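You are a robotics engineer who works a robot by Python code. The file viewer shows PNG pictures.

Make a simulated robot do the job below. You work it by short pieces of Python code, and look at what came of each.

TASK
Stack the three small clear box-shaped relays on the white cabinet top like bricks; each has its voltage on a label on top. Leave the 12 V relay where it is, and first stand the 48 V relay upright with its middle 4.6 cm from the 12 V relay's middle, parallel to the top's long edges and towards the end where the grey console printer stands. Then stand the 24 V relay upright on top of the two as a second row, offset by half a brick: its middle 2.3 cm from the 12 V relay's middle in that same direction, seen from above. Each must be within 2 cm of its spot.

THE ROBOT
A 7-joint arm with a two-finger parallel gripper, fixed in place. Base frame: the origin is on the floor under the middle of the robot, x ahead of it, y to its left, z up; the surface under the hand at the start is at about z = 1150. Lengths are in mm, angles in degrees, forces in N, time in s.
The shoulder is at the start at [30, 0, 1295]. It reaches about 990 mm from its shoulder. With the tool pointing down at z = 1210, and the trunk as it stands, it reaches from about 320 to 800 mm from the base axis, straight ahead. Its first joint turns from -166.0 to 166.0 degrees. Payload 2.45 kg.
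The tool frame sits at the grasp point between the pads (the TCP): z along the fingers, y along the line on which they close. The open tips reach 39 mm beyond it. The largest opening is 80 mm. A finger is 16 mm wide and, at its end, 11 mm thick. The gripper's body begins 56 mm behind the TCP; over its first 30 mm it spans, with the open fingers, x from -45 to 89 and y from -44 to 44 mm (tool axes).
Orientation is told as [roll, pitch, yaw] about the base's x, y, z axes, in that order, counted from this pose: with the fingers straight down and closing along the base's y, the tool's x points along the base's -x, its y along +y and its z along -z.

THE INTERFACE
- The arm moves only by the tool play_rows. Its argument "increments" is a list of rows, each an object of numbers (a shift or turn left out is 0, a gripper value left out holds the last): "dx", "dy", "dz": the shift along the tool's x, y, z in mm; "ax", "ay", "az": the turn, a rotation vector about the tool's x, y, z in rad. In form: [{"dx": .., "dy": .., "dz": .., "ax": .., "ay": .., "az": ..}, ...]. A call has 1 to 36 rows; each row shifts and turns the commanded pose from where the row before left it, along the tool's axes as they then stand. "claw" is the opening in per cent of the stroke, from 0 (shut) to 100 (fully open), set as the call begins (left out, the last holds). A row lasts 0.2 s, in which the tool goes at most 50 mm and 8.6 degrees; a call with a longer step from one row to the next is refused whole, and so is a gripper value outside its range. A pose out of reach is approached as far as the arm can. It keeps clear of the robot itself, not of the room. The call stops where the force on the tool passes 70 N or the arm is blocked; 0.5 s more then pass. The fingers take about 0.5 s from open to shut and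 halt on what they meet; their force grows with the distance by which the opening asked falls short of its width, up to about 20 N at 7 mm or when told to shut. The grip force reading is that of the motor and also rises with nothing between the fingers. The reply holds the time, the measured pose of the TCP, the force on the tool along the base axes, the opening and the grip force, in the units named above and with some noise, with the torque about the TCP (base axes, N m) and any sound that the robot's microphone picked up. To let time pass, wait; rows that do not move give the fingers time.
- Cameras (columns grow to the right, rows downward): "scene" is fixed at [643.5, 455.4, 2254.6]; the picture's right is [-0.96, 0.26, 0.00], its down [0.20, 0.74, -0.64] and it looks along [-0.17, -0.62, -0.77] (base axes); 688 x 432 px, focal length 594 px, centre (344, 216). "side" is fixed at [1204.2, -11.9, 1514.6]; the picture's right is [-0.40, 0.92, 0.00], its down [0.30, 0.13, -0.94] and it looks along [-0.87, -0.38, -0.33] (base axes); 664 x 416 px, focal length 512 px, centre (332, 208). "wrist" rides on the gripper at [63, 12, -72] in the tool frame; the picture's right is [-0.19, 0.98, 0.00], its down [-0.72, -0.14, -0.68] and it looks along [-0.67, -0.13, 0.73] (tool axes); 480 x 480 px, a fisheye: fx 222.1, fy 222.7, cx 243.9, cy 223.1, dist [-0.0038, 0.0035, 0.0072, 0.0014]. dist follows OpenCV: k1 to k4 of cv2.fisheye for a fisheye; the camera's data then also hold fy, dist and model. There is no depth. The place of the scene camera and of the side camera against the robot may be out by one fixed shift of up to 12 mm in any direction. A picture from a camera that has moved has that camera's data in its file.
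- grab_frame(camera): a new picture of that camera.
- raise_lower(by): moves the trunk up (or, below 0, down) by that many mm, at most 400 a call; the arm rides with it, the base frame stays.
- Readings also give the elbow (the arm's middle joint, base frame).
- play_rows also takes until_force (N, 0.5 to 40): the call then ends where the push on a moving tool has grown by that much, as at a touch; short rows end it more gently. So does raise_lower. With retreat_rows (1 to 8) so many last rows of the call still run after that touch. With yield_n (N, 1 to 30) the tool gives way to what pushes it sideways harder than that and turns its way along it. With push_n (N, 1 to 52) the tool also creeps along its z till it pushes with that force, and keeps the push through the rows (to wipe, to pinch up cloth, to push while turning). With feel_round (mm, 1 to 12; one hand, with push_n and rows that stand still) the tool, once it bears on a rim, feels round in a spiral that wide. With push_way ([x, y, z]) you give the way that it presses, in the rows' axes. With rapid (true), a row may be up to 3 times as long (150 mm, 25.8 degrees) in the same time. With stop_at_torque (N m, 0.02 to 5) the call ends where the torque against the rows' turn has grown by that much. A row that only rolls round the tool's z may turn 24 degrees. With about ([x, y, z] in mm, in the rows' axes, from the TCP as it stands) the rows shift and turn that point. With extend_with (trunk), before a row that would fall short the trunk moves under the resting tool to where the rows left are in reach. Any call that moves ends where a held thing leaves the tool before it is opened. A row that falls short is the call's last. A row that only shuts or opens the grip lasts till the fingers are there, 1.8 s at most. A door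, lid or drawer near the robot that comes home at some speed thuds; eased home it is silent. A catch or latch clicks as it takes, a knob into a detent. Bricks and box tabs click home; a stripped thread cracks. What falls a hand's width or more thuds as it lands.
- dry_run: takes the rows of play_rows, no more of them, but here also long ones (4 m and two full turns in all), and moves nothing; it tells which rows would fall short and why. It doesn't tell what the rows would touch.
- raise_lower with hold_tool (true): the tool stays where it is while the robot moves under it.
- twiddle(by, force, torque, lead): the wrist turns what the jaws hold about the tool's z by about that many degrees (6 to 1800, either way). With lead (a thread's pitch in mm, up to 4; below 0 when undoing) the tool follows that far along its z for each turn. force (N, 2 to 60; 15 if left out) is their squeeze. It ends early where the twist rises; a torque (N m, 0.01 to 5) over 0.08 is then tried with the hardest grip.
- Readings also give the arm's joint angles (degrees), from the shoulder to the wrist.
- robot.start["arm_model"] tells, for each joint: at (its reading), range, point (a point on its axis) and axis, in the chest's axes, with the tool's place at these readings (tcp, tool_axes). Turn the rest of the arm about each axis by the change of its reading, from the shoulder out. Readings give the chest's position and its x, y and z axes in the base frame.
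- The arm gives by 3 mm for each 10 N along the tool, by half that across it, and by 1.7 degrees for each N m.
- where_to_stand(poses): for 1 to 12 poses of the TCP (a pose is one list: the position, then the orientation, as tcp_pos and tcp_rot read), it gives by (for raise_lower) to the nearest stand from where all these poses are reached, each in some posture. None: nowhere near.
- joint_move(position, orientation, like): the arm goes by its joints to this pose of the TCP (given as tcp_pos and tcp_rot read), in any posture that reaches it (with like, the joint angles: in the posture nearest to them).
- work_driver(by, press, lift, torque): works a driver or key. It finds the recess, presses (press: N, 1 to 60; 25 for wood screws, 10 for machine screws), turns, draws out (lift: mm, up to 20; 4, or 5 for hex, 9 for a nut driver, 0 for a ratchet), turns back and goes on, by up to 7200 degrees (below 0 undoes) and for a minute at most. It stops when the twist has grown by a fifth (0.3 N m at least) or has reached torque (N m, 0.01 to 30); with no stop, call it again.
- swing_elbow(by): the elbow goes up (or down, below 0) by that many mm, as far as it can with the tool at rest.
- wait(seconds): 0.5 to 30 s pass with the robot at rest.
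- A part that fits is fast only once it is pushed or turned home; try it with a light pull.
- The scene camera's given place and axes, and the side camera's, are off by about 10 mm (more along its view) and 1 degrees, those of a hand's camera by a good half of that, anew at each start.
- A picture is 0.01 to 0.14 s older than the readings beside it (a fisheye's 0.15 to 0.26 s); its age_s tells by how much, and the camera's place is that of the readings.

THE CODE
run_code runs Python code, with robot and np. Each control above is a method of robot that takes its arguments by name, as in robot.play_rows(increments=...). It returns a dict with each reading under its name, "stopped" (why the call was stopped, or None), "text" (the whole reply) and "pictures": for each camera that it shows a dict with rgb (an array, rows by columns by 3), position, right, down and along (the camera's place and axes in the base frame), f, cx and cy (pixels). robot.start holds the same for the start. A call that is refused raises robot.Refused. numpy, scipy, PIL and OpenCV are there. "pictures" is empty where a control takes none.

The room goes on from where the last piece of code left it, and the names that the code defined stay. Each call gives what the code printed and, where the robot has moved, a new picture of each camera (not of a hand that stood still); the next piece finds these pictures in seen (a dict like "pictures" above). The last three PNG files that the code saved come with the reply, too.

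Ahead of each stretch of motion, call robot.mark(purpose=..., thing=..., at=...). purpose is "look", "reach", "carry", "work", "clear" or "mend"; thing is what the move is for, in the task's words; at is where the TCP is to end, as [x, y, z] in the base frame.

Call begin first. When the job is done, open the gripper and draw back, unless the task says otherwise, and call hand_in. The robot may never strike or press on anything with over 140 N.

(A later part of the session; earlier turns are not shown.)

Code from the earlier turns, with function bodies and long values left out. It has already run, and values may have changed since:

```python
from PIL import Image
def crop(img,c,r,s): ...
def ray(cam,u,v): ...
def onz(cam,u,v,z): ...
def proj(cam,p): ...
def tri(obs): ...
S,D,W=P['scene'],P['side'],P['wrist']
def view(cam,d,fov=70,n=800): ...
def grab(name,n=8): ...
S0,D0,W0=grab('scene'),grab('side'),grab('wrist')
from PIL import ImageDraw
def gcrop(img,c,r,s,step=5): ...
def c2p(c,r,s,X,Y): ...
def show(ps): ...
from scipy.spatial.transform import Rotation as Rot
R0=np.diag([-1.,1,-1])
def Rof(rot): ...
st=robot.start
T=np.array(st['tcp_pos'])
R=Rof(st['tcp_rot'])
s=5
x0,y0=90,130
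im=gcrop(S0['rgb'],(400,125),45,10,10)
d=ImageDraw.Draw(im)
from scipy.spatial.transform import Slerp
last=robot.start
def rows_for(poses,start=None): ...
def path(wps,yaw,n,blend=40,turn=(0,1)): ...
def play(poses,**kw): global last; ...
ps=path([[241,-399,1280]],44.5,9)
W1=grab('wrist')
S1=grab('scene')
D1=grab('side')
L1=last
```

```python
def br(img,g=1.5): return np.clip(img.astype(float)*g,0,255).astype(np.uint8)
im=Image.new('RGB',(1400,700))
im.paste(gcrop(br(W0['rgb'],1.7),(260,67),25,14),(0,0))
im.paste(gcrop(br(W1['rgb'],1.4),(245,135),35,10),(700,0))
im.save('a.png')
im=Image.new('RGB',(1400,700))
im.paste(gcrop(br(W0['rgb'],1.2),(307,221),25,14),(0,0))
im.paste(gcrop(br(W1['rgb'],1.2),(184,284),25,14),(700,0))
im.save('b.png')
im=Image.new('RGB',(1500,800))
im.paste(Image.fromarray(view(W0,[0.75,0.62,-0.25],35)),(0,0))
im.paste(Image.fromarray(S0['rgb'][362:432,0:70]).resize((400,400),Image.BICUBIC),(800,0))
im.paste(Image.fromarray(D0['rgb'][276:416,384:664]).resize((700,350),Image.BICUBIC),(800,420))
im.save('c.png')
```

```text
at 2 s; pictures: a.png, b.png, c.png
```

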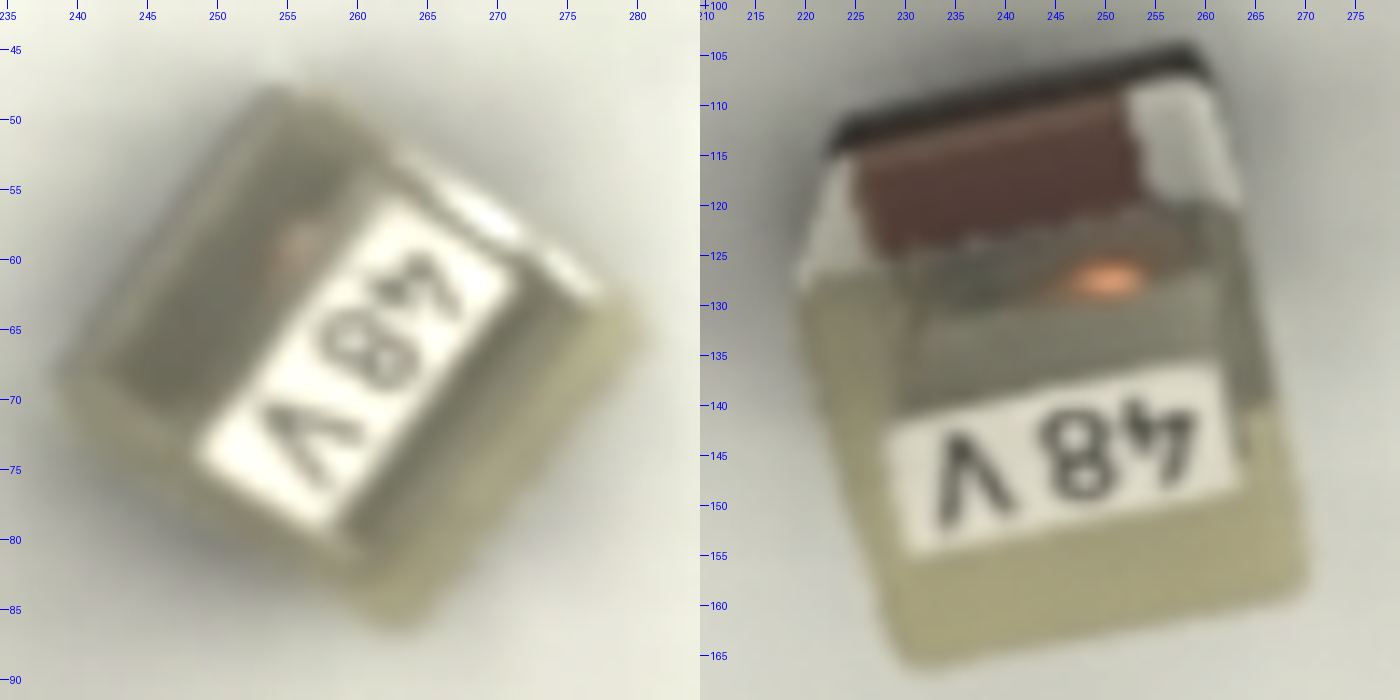

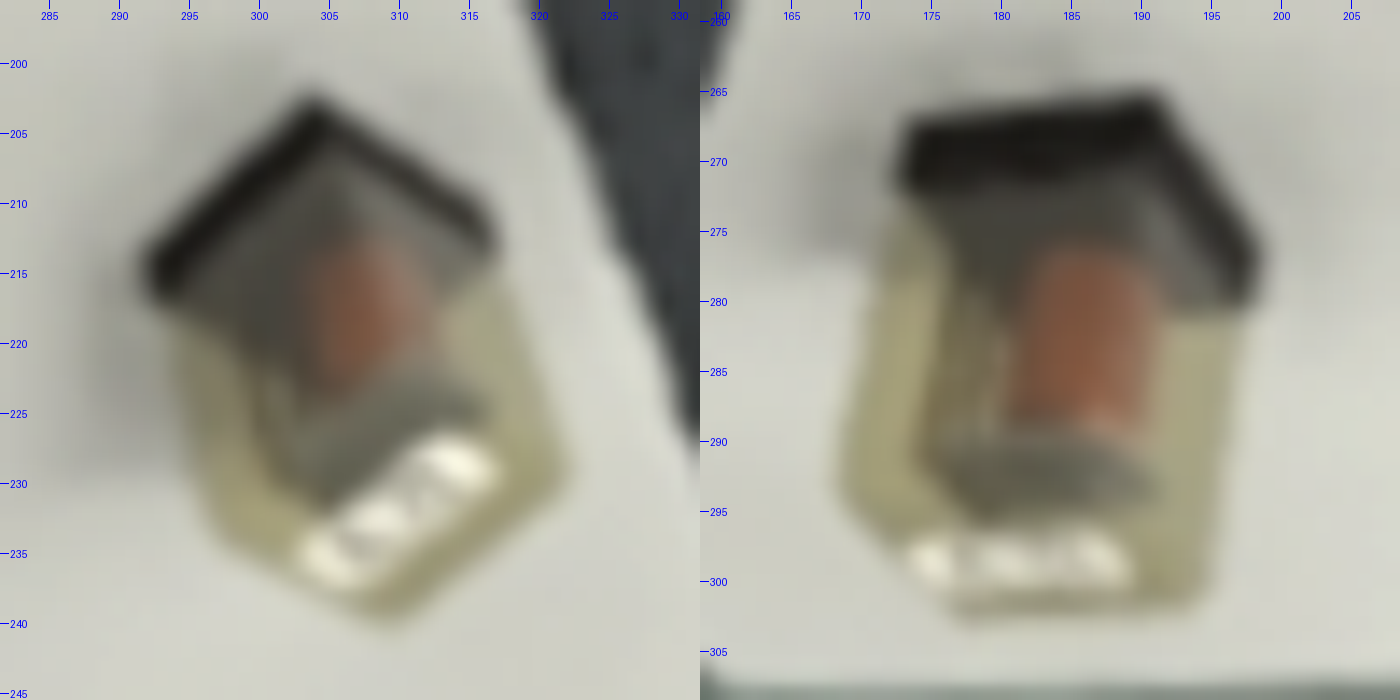

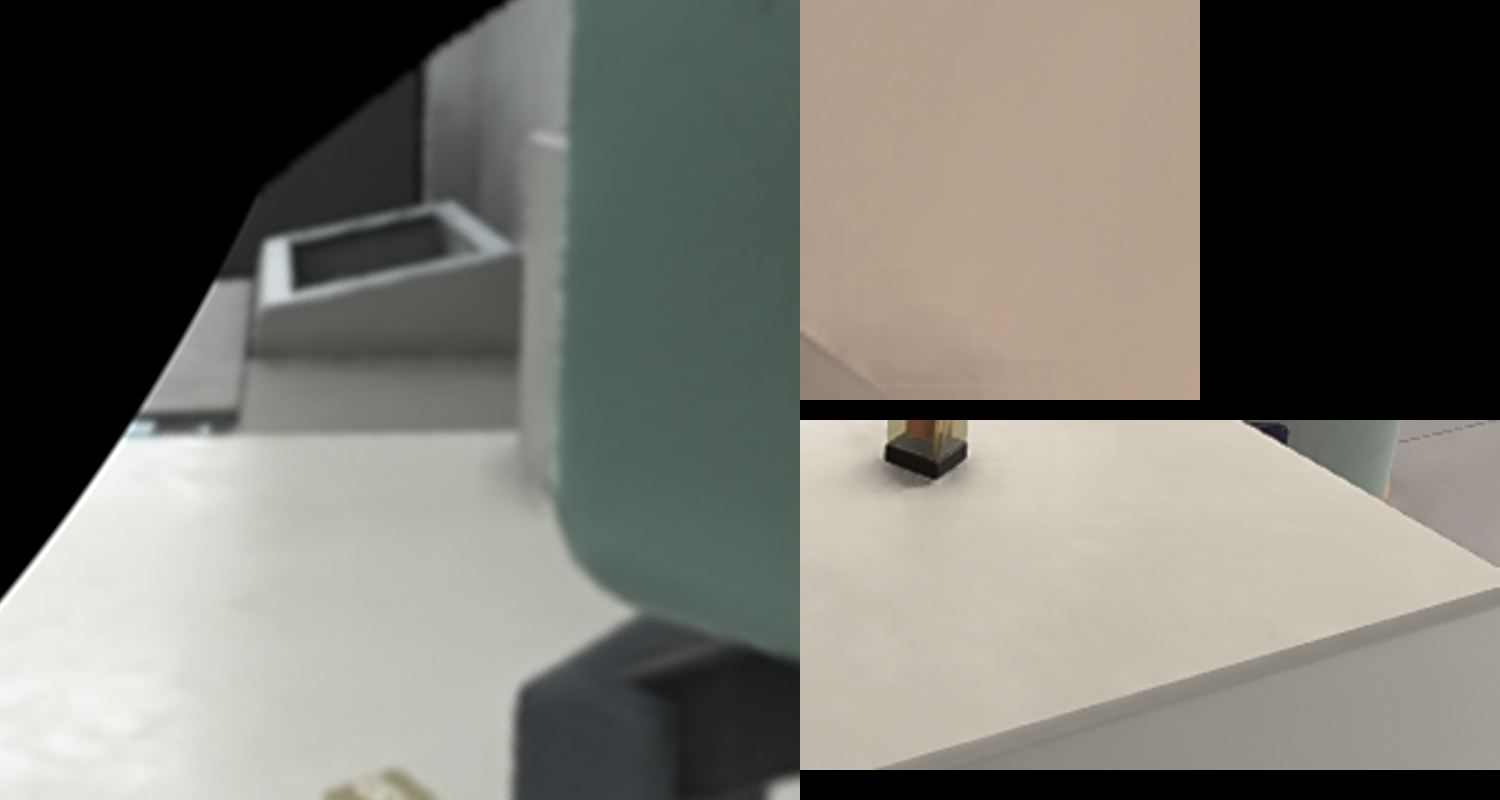

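```python
a0=[(392,192),(525,280),(322,538),(187,455)]
a1=[(517,360),(544,488),(208,559),(186,425)]
pts=[]
for p,q in zip(a0,a1):
    r=tri([(W0,*c2p((260,67),25,14,*p)),(W1,*c2p((245,135),35,10,*q))]);print(r);pts.append(r[0])
show(pts+pts[:1]);print(np.mean(pts,0))
for z in (1202,1206):
    t=[onz(W1,*c2p((245,135),35,10,*q),z) for q in [(92,275),(540,192),(615,597),(203,678)]];show(t+t[:1]);print(np.mean(t,0))
show([onz(W1,*c2p((245,135),35,10,*q),1150) for q in [(140,113),(497,38)]])
for p,q in zip([(138,257),(312,90),(492,208)],[(203,120),(460,88),(567,248)]):
    print(tri([(W0,*c2p((307,221),25,14,*p)),(W1,*c2p((184,284),25,14,*q))]),onz(W1,*c2p((184,284),25,14,*q),1150))
print(tri([(W0,*c2p((307,221),25,14,398,510)),(W1,*c2p((184,284),25,14,320,563))]))
```

```text
(array([ 228.5, -392. , 1191.6]), [array([ 0.1, -0.1]), array([-0.3,  0. ])])
(array([ 237.5, -382.5, 1187. ]), [array([ 0.1, -0.1]), array([-0.3,  0. ])])
(array([ 256.5, -402.2, 1189.7]), [array([ 0.3, -0.2]), array([-0.5, -0. ])])
(array([ 247.1, -410.8, 1191.9]), [array([ 0.8, -0.6]), array([-1.6, -0.1])])
[[ 228.5 -392.  1191.6]
 [ 237.5 -382.5 1187. ]
 [ 256.5 -402.2 1189.7]
 [ 247.1 -410.8 1191.9]
 [ 228.5 -392.  1191.6]]
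  len 13.8 ang 46.5
  len 27.5 ang -46.1
  len 12.9 ang -137.7
  len 26.4 ang 134.6
[ 242.4 -396.9 1190.1]
[[ 236.3 -422.9 1202. ]
 [ 214.5 -400.6 1202. ]
 [ 237.  -377.6 1202. ]
 [ 259.8 -399.5 1202. ]
 [ 236.3 -422.9 1202. ]]
  len 31.1 ang 134.3
  len 32.1 ang 45.7
  len 31.6 ang -43.8
  len 33.1 ang -135.2
[ 236.9 -400.1 1202. ]
[[ 234.9 -423.2 1206. ]
 [ 213.8 -401.5 1206. ]
 [ 235.6 -379.1 1206. ]
 [ 257.8 -400.5 1206. ]
 [ 234.9 -423.2 1206. ]]
  len 30.3 ang 134.3
  len 31.3 ang 45.7
  len 30.8 ang -43.8
  len 32.3 ang -135.2
[ 235.5 -401.1 1206. ]
[[ 237.8 -422.8 1150. ]
 [ 214.5 -400.1 1150. ]]
  len 32.6 ang 135.7
(array([ 511.8, -372.5, 1133.6]), [array([ 1.4, -0.7]), array([-1.7, -0.1])]) [ 485.8 -374.8 1150. ]
(array([ 488.6, -347. , 1131.3]), [array([ 1.4, -0.8]), array([-1.8, -0.1])]) [ 461.4 -352.1 1150. ]
(array([ 514.4, -321.1, 1130.7]), [array([ 1.4, -0.8]), array([-1.8, -0. ])]) [ 484.1 -328.6 1150. ]
(array([ 511.6, -347.3, 1187.5]), [array([ 1.6, -0.8]), array([-1.9, -0.1])])
at 2 s; pictures: none, as the robot has not moved
```

```python
im=Image.new('RGB',(1600,800))
im.paste(gcrop(S1['rgb'],(412,180),40,10,10),(0,0))
im.paste(gcrop(D1['rgb'],(349,175),40,10,10),(800,0))
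im.save('a.png')
im=Image.new('RGB',(1500,1000))
for i,c in enumerate([(408,198),(305,236),(310,318)]):
    im.paste(gcrop(S0['rgb'],c,25,10),(500*i,0))
for i,c in enumerate([(349,194),(315,243),(434,276)]):
    im.paste(gcrop(D0['rgb'],c,25,10),(500*i,500))
im.save('b.png')
```

```text
at 2 s; pictures: a.png, b.png
```

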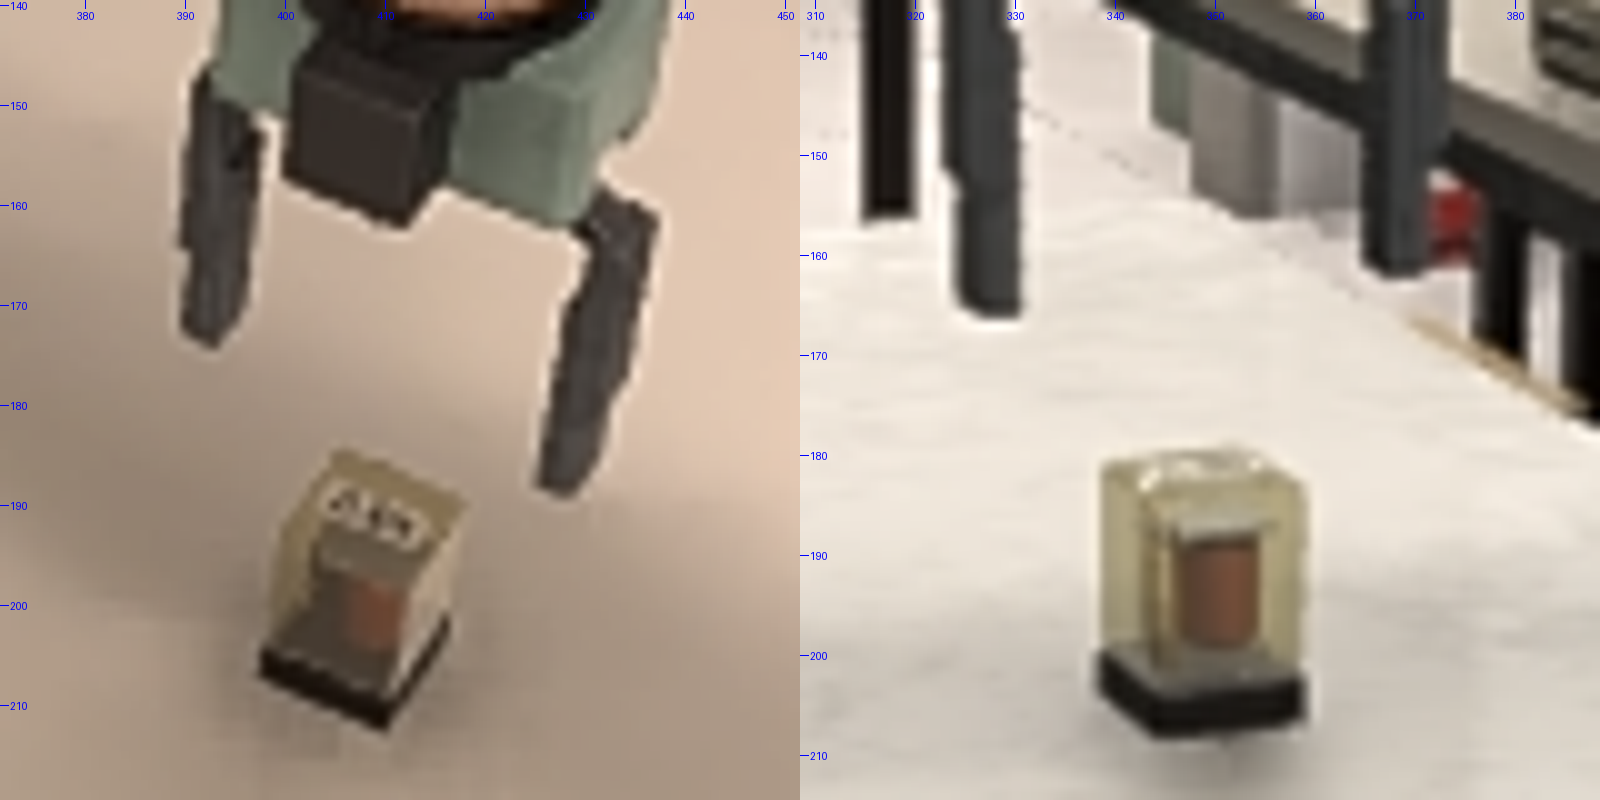

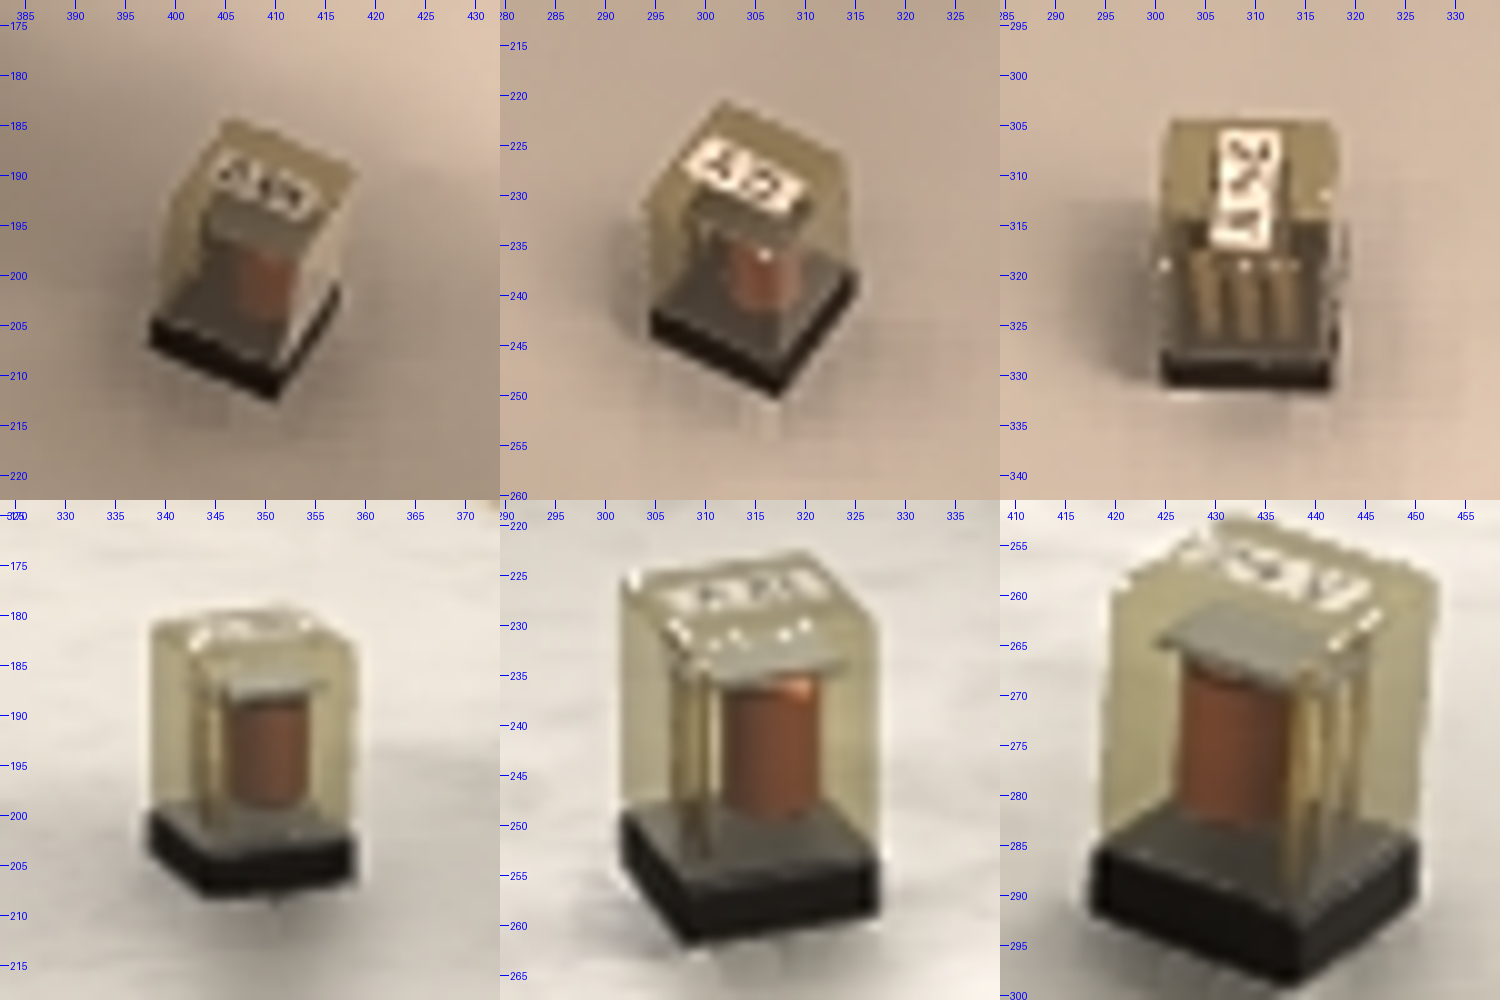

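```python
from scipy.optimize import least_squares
OBS=[] # cam, kind, fn(params)->point, uv, sigma
def rel(n,sa,sb,top=0,lab=False):
    def f(m):
        x,y,yaw=m[n];c,s=np.cos(np.radians(yaw)),np.sin(np.radians(yaw))
        a,b=(sa*m['la'],sb*m['lb']) if lab==1 else (sa*m['lb'],sb*m['la']) if lab==2 else (sa*m['w']/2,sb*m['w']/2)
        return np.array([x+c*a-s*b,y+s*a+c*b,m['z']+top*m['h']])
    return f
def tool(L,sx,sy,ex=0):
    return lambda m: np.array(L['tcp_pos'])+Rof(L['tcp_rot'])@np.array([sx*m['fx'],sy*(m['fy']+ex),39])
def add(cam,kind,c,r,s,items,sig=.5):
    for f,q in items: OBS.append((cam,kind,f,np.array(c2p(c,r,s,*q)),sig))
L0=robot.start
add(S0,'S',(408,198),25,10,[(rel('48',1,-1),(148,347)),(rel('48',1,1),(277,403)),(rel('48',-1,1),(340,303)),(rel('48',0,0,1),(263,187))])
add(S0,'S',(305,236),25,10,[(rel('12',1,-1),(150,337)),(rel('12',1,1),(279,400)),(rel('12',-1,1),(356,294)),(rel('12',0,0,1),(245,175))])
add(S0,'S',(310,318),25,10,[(rel('24',1,-1),(161,388)),(rel('24',1,1),(333,392)),(rel('24',0,0,1),(246,190))])
add(D0,'D',(349,194),25,10,[(rel('48',-1,-1),(147,358)),(rel('48',1,-1),(200,401)),(rel('48',1,1),(357,384)),(rel('48',0,0,1),(252,127))])
add(D0,'D',(315,243),25,10,[(rel('12',-1,-1),(120,367)),(rel('12',1,-1),(186,449)),(rel('12',1,1),(380,415)),(rel('12',0,0,1),(247,90))])
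add(D0,'D',(434,276),25,10,[(rel('24',-1,-1),(88,412)),(rel('24',1,-1),(297,493)),(rel('24',1,1),(418,397)),(rel('24',0,0,1),(275,72))])
add(W0,'W',(307,221),25,14,[(rel('12',-1,-1),(138,257)),(rel('12',-1,1),(312,90)),(rel('12',1,1),(492,208)),(rel('12',0,0,1),(398,510))])
add(W1,'W',(184,284),25,14,[(rel('12',-1,-1),(203,120)),(rel('12',-1,1),(460,88)),(rel('12',1,1),(567,248)),(rel('12',0,0,1),(320,563))])
add(W0,'W',(401,220),25,8,[(rel('24',-1,-1),(82,190)),(rel('24',-1,1),(140,90)),(rel('24',1,1),(228,98)),(rel('24',0,0,1),(243,282))],.7)
sg=[(-1,1),(1,1),(1,-1),(-1,-1)]
add(W0,'W',(260,67),25,14,[(rel('48',*k,1,1),q) for k,q in zip(sg,a0)])
add(W1,'W',(245,135),35,10,[(rel('48',*k,1,1),q) for k,q in zip(sg,a1)]+[(rel('48',-1,-1),(140,113)),(rel('48',-1,1),(497,38))])
add(S1,'S',(412,180),40,10,[(tool(L1,-1,-1),(215,350)),(tool(L1,-1,1),(535,487))],.8)
add(D1,'D',(349,175),40,10,[(tool(L1,-1,-1),(218,318)),(tool(L1,-1,1),(590,278))],.8)
add(S0,'S',(400,125),45,10,[(tool(L0,0,-1),(298,515)),(tool(L0,0,1,8),(425,797))],.8)
add(D0,'D',(332,80),55,9,[(tool(L0,0,-1),(285,822)),(tool(L0,0,1),(632,860))],1)
add(W0,'W',(190,230),100,5,[(tool(L0,1,-1),(425,220)),(tool(L0,-1,-1),(466,312)),(tool(L0,1,1),(1090,105)),(tool(L0,-1,1),(1093,212))],1)
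INIT={'48':[242,-397,44.5],'12':[511,-347,44.5],'24':[555,-135,73.5],'z':1135.,'h':55.,'w':35.,'la':6.5,'lb':13.5,'fx':7.,'fy':39.5,'S':[0]*6,'D':[0]*6,'W':[0]*6}
def unpack(x):
    m={};i=0
    for k,v in INIT.items():
        n=np.size(v);m[k]=x[i:i+n] if n>1 else x[i];i+=n
    return m
def fix(cam,e):
    B=np.array([cam['right'],cam['down'],cam['along']]).T
    c=dict(cam);c['position']=cam['position']+B@e[:3];B2=B@Rot.from_rotvec(np.radians(e[3:])).as_matrix()
    c['right'],c['down'],c['along']=B2.T;return c
def res(x):
    m=unpack(x);r=[(proj(fix(c,m[k]),f(m))-uv)/s for c,k,f,uv,s in OBS]
    r+=[m['S']/[10,10,15,.8,.8,.8],m['D']/[10,10,15,.8,.8,.8],m['W']/[3,3,4,.5,.5,.5],[(m['fx']-7.5)/1,(m['fy']-39.7)/.7]]
    return np.concatenate(r)
def fit():
    global M
    o=least_squares(res,np.concatenate([np.atleast_1d(v) for v in INIT.values()]).astype(float),loss='soft_l1')
    M=unpack(o.x);sd=unpack(np.sqrt(np.diag(np.linalg.inv(o.jac.T@o.jac))))
    for k in M: print(k,np.round(M[k],1),'+-',np.round(sd[k],1))
    print('rms',np.sqrt(np.mean(o.fun**2)),'max',np.abs(o.fun).max(),np.abs(o.fun).argmax()//2)
fit()
for cam,k,prs in [(S0,'S',[[(535,126),(371,431)],[(308,45),(0,342)]]),(D0,'D',[[(349,155),(663,338)],[(79,179),(10,415)]])]:
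    for pr in prs: show([onz(fix(cam,M[k]),*uv,M['z']) for uv in pr])
```

```text
48 [ 237.3 -397.9   46.2] +- [0.5 0.5 0.9]
12 [ 503.9 -348.9   45.7] +- [2.  1.8 1.1]
24 [ 540.1 -137.4   74.3] +- [2.7 2.9 1.2]
z 1146.1 +- 1.2
h 53.8 +- 0.6
w 35.3 +- 0.5
la 5.8 +- 0.2
lb 13.3 +- 0.3
fx 7.5 +- 0.4
fy 41.8 +- 0.5
S [ 2.2  0.6 -9.7 -0.9  0.5 -1. ] +- [ 7.   7.6 10.5  0.3  0.3  0.3]
D [ 8.7  7.7 -7.9 -0.1 -0.7 -0.3] +- [6.5 3.1 8.  0.2 0.3 0.2]
W [  3.5   3.3 -10.6   0.   -0.5  -0.6] +- [0.8 0.6 1.2 0.2 0.3 0.2]
rms 1.0591130358847973 max 4.478546778991131 36
[[-200.1 -584.4 1146.1]
 [ 478.2  109.3 1146.1]]
  len 970.2 ang 45.6
[[  329.7 -1096.4  1146.1]
 [ 1160.8  -252.5  1146.1]]
  len 1184.3 ang 45.4
[[-195.4 -574.2 1146.1]
 [ 542.   151.6 1146.1]]
  len 1034.7 ang 44.5
[[  328.7 -1101.6  1146.1]
 [  964.7  -461.2  1146.1]]
  len 902.6 ang 45.2
at 2 s; pictures: none, as the robot has not moved
```

```python
for i,(c,k,f,uv,s) in enumerate(OBS): print(i,k,uv,proj(fix(c,M[k]),f(M))-uv)
for c,L in((W0,L0),(W1,L1)):
    R=Rof(L['tcp_rot']);print(R.T@(c['position']-L['tcp_pos']),(R.T@c['along']*1000),(R.T@c['right']*1000))
```

```text
0 S [397.3 207.2] [-0.1  0.1]
1 S [410.2 212.8] [0.1 0. ]
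2 S [416.5 202.8] [-0.2  0.4]
3 S [408.8 191.2] [ 0.2 -0.4]
4 S [294.5 244.2] [-0.1  0.1]
5 S [307.4 250.5] [-0.  0.]
6 S [315.1 239.9] [ 0.2 -0. ]
7 S [304. 228.] [ 0.1 -0. ]
8 S [300.6 331.3] [0.2 0.2]
9 S [317.8 331.7] [-0.1  0.1]
10 S [309.1 311.5] [-0.1 -0.2]
11 D [338.2 204.3] [-0.6 -0.3]
12 D [343.5 208.6] [0.4 0.4]
13 D [359.2 206.9] [-0.2  0. ]
14 D [348.7 181.2] [-0.2  0.5]
15 D [301.5 254.2] [-0.1 -0.1]
16 D [308.1 262.4] [0. 0.]
17 D [327.5 259. ] [0.7 0.1]
18 D [314.2 226.5] [0.1 0.4]
19 D [417.3 291.7] [-0.5  0.1]
20 D [438.2 299.8] [ 0.2 -0.3]
21 D [450.3 290.2] [-0.1  0.1]
22 D [436.  257.7] [ 0.1 -0.1]
23 W [291.4 213.9] [ 0.5 -0.1]
24 W [303.8 201.9] [ 0.5 -0.3]
25 W [316.6 210.4] [ 0.6 -0.3]
26 W [309.9 231.9] [0.4 0. ]
27 W [173.  267.1] [-1.2 -0.4]
28 W [191.4 264.8] [-1.3  0.1]
29 W [199.  276.2] [-1.4  0.2]
30 W [181.4 298.7] [-1.9 -0.2]
31 W [385.8 218.2] [ 0.1 -0.3]
32 W [393.  205.8] [-0.  -0.2]
33 W [404.  206.8] [0.2 0.5]
34 W [405.9 229.8] [0.3 0.1]
35 W [262.5  55.2] [-1.6  0.2]
36 W [272.   61.5] [-2.2 -0.3]
37 W [257.5  79.9] [-1.2 -0.4]
38 W [247.9  74. ] [-0.3  0.1]
39 W [261.2 135.5] [ 0.1 -0.2]
40 W [263.9 148.3] [0.1 0.5]
41 W [230.3 155.4] [ 0.8 -0.1]
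42 W [228.1 142. ] [-0.8  0.2]
43 W [223.5 110.8] [0.6 1.4]
44 W [259.2 103.3] [0.9 1.2]
45 S [393.  174.5] [-0.4 -0.4]
46 S [425.  188.2] [-0.3 -0.2]
47 D [330.3 166.3] [ 0.4 -0.8]
48 D [367.5 162.3] [ 0.2 -0.4]
49 S [384.3 131. ] [ 0.1 -0.1]
50 S [397.  159.2] [-0.  0.]
51 D [308.2 115.8] [ 0.2 -0.2]
52 D [346.7 120.1] [ 0.1 -1.5]
53 W [174.5 173.5] [ 1.2 -0.7]
54 W [182.7 191.9] [ 0.8 -0.5]
55 W [307.5 150.5] [0.2 0. ]
56 W [308.1 171.9] [ 0.5 -0. ]
[ 62.2  11.7 -71.9] [-667.8 -131.7  732.6] [-193.6  981.1   -0.1]
[ 63.8  11.1 -70.6] [-668.5 -132.1  731.8] [-193.1  981.3    0.7]
at 2 s; pictures: none, as the robot has not moved
```

```python
for i in range(6):
    r=robot.grab_frame(camera='wrist');c=r['pictures']['wrist'];print(c['position'],c['along']*1000)
print(r['text'],W1['position'],W1['along']*1000)
VIEWS={id(W0):'v0',id(W1):'v1'}
INIT['v0']=[0]*6;INIT['v1']=[0]*6
def camof(c,k,m): return fix(c,m[k]+(m[VIEWS[id(c)]] if id(c) in VIEWS else 0))
# fingers in the wrist picture: nominal mount, no per-view noise
Wt=dict(W0);R=Rof(L0['tcp_rot']);Wt['position']=np.array(L0['tcp_pos'])+R@np.array([63,12,-72.])
for i in range(53,57): OBS[i]=(Wt,)+OBS[i][1:]
def res(x):
    m=unpack(x);r=[(proj(camof(c,k,m),f(m))-uv)/s for c,k,f,uv,s in OBS]
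    r+=[m['S']/[10,10,15,.8,.8,.8],m['D']/[10,10,15,.8,.8,.8],m['W']/[3,3,5,.5,.5,.5],[(m['fx']-7.5)/1,(m['fy']-40)/.7]]
    r+=[m[v]/[.8,.8,.8,.15,.15,.15] for v in VIEWS.values()]
    return np.concatenate(r)
fit()
```

```text
[ 186.1 -435.6 1351.1] [ 569.2  376.1 -731.1]
[ 186.1 -435.6 1351.1] [ 569.2  376.1 -731.1]
[ 186.1 -435.6 1351.1] [ 569.2  376.1 -731.1]
[ 186.1 -435.6 1351.1] [ 569.2  376.1 -731.1]
[ 186.1 -435.6 1351.1] [ 569.2  376.1 -731.1]
[ 186.1 -435.6 1351.1] [ 569.2  376.1 -731.1]
taken [ 186.1 -435.6 1351.1] [ 569.2  376.1 -731.1]
48 [ 239.2 -396.9   45. ] +- [1.  0.9 0.8]
12 [ 503.2 -349.9   45.4] +- [2.  1.7 1. ]
24 [ 539.7 -139.8   73.8] +- [2.7 2.7 1.2]
z 1149.0 +- 1.5
h 53.3 +- 0.6
w 34.7 +- 0.4
la 5.8 +- 0.2
lb 13.2 +- 0.3
fx 7.4 +- 0.4
fy 41.2 +- 0.5
S [ 4.7  0.8  0.1 -0.8  0.4 -0.7] +- [7.5 7.6 9.8 0.3 0.3 0.3]
D [ 5.8  3.8 -1.2 -0.2 -0.5 -0.2] +- [6.4 3.  7.8 0.2 0.3 0.2]
W [ 2.9  2.2 -8.1 -0.4 -0.3 -0.1] +- [0.8 0.9 1.6 0.3 0.3 0.3]
v0 [-0.5 -0.5 -0.3  0.1  0.1 -0.3] +- [0.9 1.  0.8 0.2 0.2 0.4]
v1 [ 0.1  1.5  0.  -0.2 -0.4  0.5] +- [0.7 1.4 0.7 0.2 0.3 0.4]
rms 0.710237722120049 max 3.6185656088405045 72
at 2 s; pictures: none, as the robot has not moved
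```

```python
robot.mark(purpose='reach',thing='48 V relay',at=[239,-397,1218])
play(path([[239,-397,1218]],45,6))
W2=grab('wrist');S2=grab('scene');D2=grab('side');L2=last
def box(cam,x,y,yaw,z,w=None,h=None):
    w=w or M['w'];h=h or M['h'];c,s=np.cos(np.radians(yaw)),np.sin(np.radians(yaw))
    q=[[x+(c*a-s*b)*w/2,y+(s*a+c*b)*w/2,z+t*h] for t in(0,1) for a,b in sg]
    p=proj(cam,np.array(q));return [(p[i],p[j]) for i,j in[(0,1),(1,2),(2,3),(3,0),(4,5),(5,6),(6,7),(7,4),(0,4),(1,5),(2,6),(3,7)]]
def over(cam,k,c,r,s,boxes,g=1.2):
    im=gcrop(br(cam['rgb'],g),c,r,s,10);d=ImageDraw.Draw(im);cc=camof(cam,k,M)
    for b in boxes:
        for e in box(cc,*b): d.line([((p[0]-c[0]+r+.5)*s,(p[1]-c[1]+r+.5)*s) for p in e],fill='red')
    return im
over(W2,'W',(245,185),90,6,[(*M['48'],M['z'])],1.4).save('a.png')
over(D2,'D',(349,180),45,9,[(*M['48'],M['z'])],1).save('b.png')
```

```text
time: 3.9
tcp_pos: [239.6, -398.0, 1219.0]
tcp_rot: [0.3, -0.1, 44.9]
wrist_force: [0.0, -0.3, -0.8]
moment: [-0.02, -0.03, 0.01]
grip_width: 79.9
gripper_force: 0.0
joint angles: [61.0, 18.1, -1.3, 118.6, 0.5, 43.5, -107.5]
elbow: [107.8, -142.5, 1669.0]
joints allow a turn about the tool's z of: [340.0, -120.0]
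trunk travel left (down, up): [-323.0, 217.0]
chest position: [0.2, 0.2, 1293.9]
chest axes: [[1.0, -0.0002, -0.0001], [0.0002, 1.0, 0.0], [0.0001, 0.0, 1.0]]
at 4 s; pictures: scene, wrist, side, a.png, b.png
```

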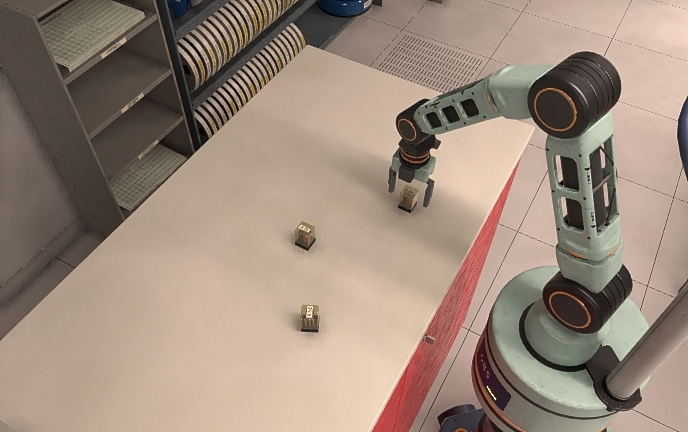

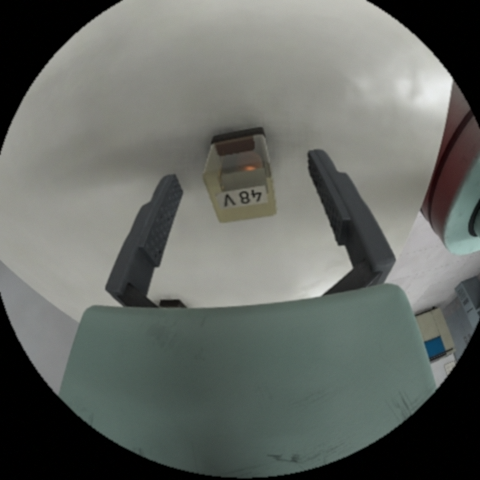

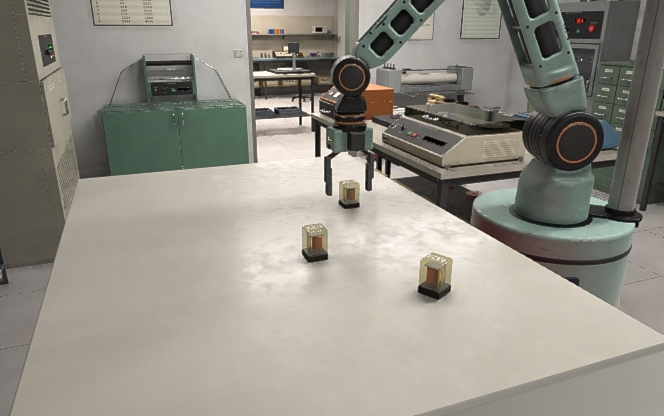

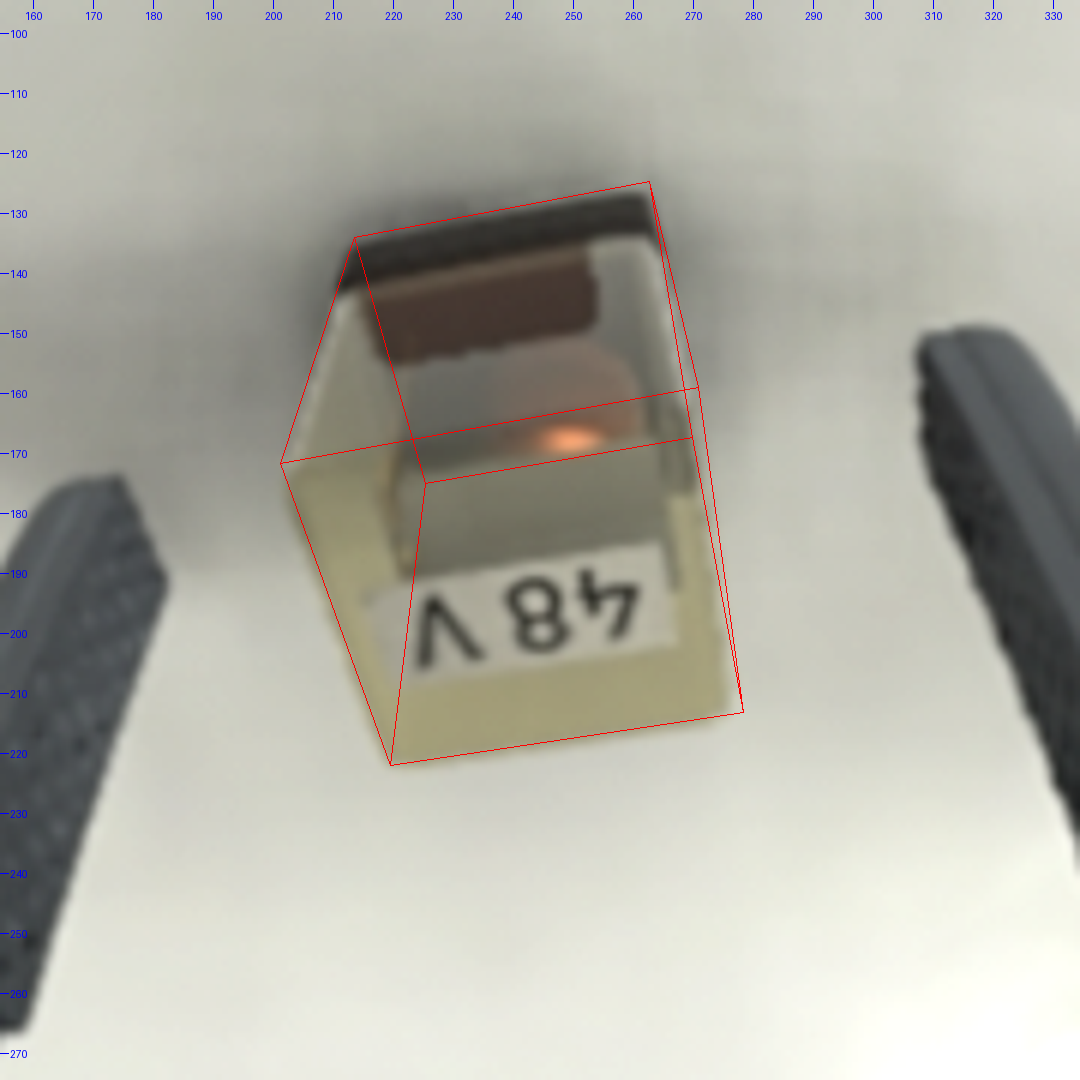

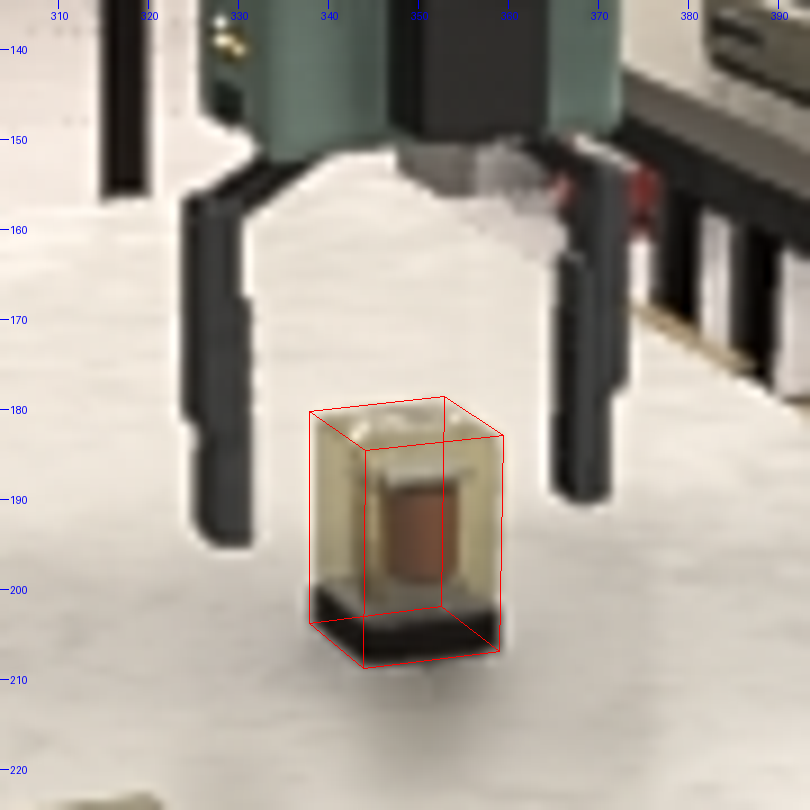

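```python
last=robot.play_rows(increments=[{}],claw=30);print(last['text'])
W3=grab('wrist');D3=grab('side');L3=last
over(W3,'W',(245,185),90,5,[(*M['48'],M['z'])],1.4).save('a.png')
over(D3,'D',(349,180),45,9,[(*M['48'],M['z'])],1).save('b.png')
```

```text
time: 5.4
tcp_pos: [239.5, -398.2, 1218.5]
tcp_rot: [0.0, 0.2, 44.9]
wrist_force: [-0.5, -0.5, 0.4]
mean force: [-0.09, -0.07, 0.12]
moment: [0.02, 0.0, -0.01]
grip_width: 36.1
gripper_force: 20.1
joint angles: [60.9, 18.1, -1.3, 118.7, 0.2, 43.2, -107.3]
elbow: [107.6, -144.2, 1669.0]
joints allow a turn about the tool's z of: [340.0, -120.0]
trunk travel left (down, up): [-323.0, 217.0]
chest position: [0.7, -0.0, 1293.9]
chest axes: [[1.0, -0.0006, -0.0001], [0.0006, 1.0, 0.0002], [0.0001, -0.0002, 1.0]]
at 5 s; pictures: scene, wrist, side, a.png, b.png
```

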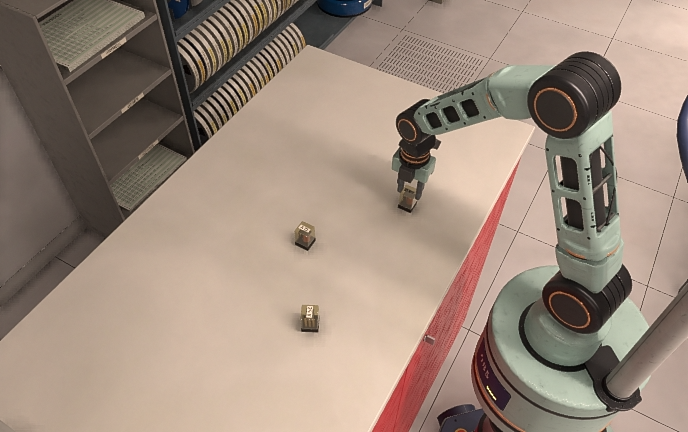

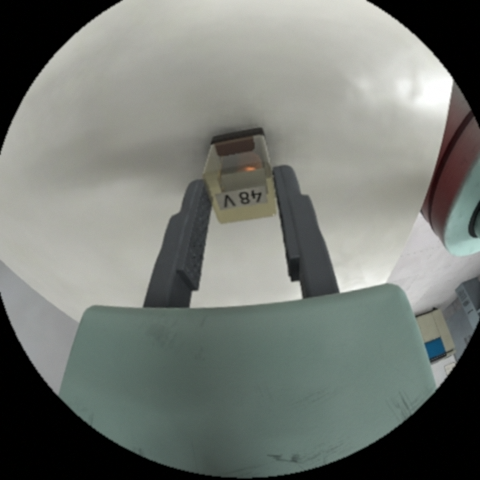

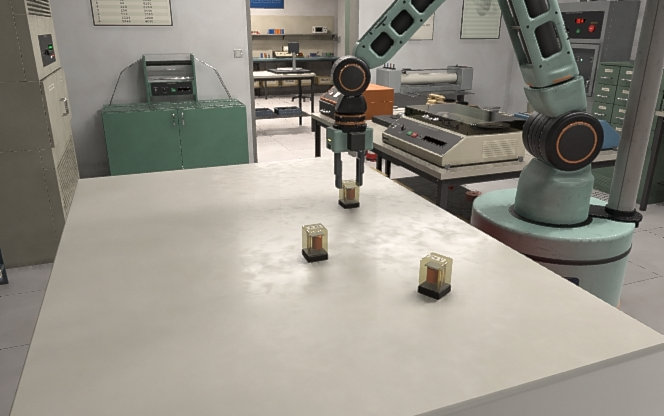

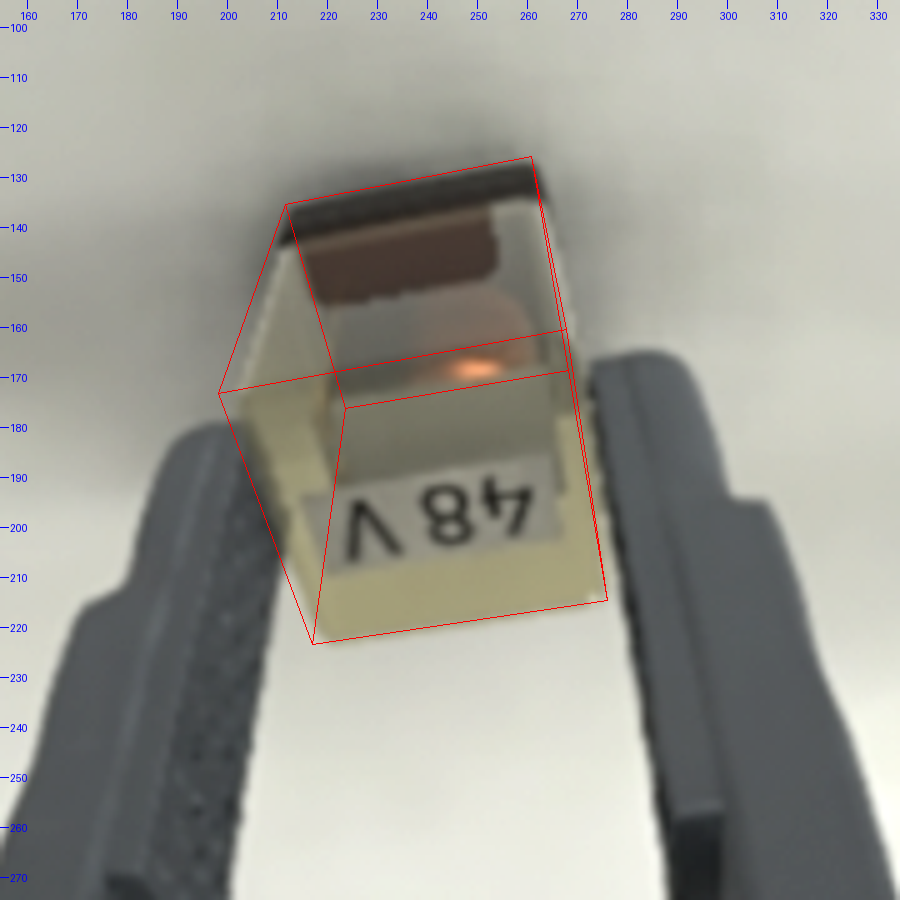

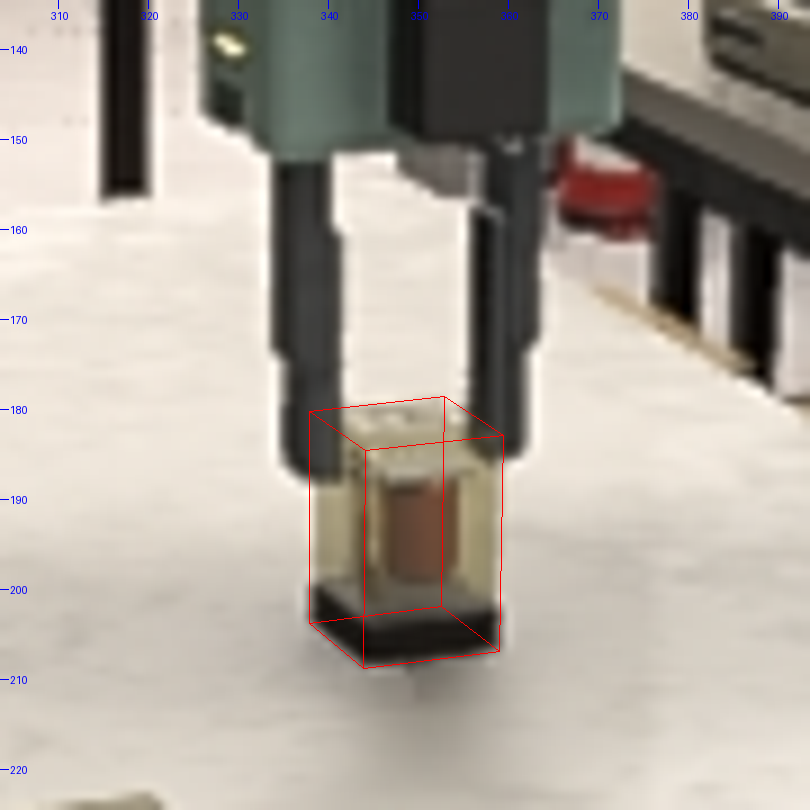

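```python
U=np.array([np.cos(np.radians(45.2)),np.sin(np.radians(45.2))])
t48=M['12'][:2]+46*U;print(t48)
ps=path([[239.5,-398,1305],[*t48,1305],[*t48,1285]],45.2,20,blend=55)
print(np.array([p for p,_ in ps]))
dr=robot.dry_run(increments=rows_for(ps))['text'];print(dr)
assert 'every row' in dr
robot.mark(purpose='carry',thing='48 V relay',at=[float(t48[0]),float(t48[1]),1218.5])
play(ps)
W4=grab('wrist');S4=grab('scene');D4=grab('side');L4=last
tp=L4['tcp_pos'];held=(tp[0],tp[1],45,tp[2]-69.7)
over(W4,'W',(240,140),90,6,[(*M['12'],M['z']),held],1.4).save('a.png')
over(D4,'D',(325,215),55,9,[(*M['12'],M['z']),held],1).save('b.png')
over(S4,'S',(298,225),45,9,[(*M['12'],M['z']),held],1).save('c.png')
```

```text
[ 535.6 -317.2]
[[ 239.5 -398.2 1221.3]
 [ 239.5 -398.2 1229.2]
 [ 239.5 -398.1 1241.7]
 [ 239.7 -398.1 1258.3]
 [ 243.6 -397.  1277.8]
 [ 256.9 -393.3 1295.5]
 [ 279.5 -387.1 1304.1]
 [ 305.4 -380.  1305. ]
 [ 332.4 -372.6 1305. ]
 [ 360.  -365.1 1305. ]
 [ 387.6 -357.6 1305. ]
 [ 414.6 -350.2 1305. ]
 [ 440.6 -343.1 1305. ]
 [ 464.8 -336.5 1305. ]
 [ 486.9 -330.5 1304.9]
 [ 506.1 -325.3 1303.8]
 [ 521.8 -321.  1300.7]
 [ 532.3 -318.1 1294.8]
 [ 535.5 -317.2 1287.8]
 [ 535.6 -317.2 1285. ]]
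every row is in reach
time: 7.2
tcp_pos: [284.2, -385.4, 1301.2]
tcp_rot: [0.0, 0.3, 45.3]
wrist_force: [0.4, 0.5, 0.6]
moment: [-0.01, -0.01, 0.0]
grip_width: 24.1
gripper_force: 0.0
joint angles: [56.6, 12.6, 0.1, 111.2, -0.5, 56.1, -101.6]
elbow: [99.8, -105.7, 1680.0]
joints allow a turn about the tool's z of: [330.0, -70.0]
trunk travel left (down, up): [-323.0, 217.0]
chest position: [1.0, 0.3, 1293.9]
chest axes: [[1.0, 0.0, -0.0005], [0.0, 1.0, -0.0001], [0.0005, 0.0001, 1.0]]
stopped in row 8: the held thing left the tool; the commanded pose is now the measured one
at 8 s; pictures: scene, wrist, side, a.png, b.png, c.png
```

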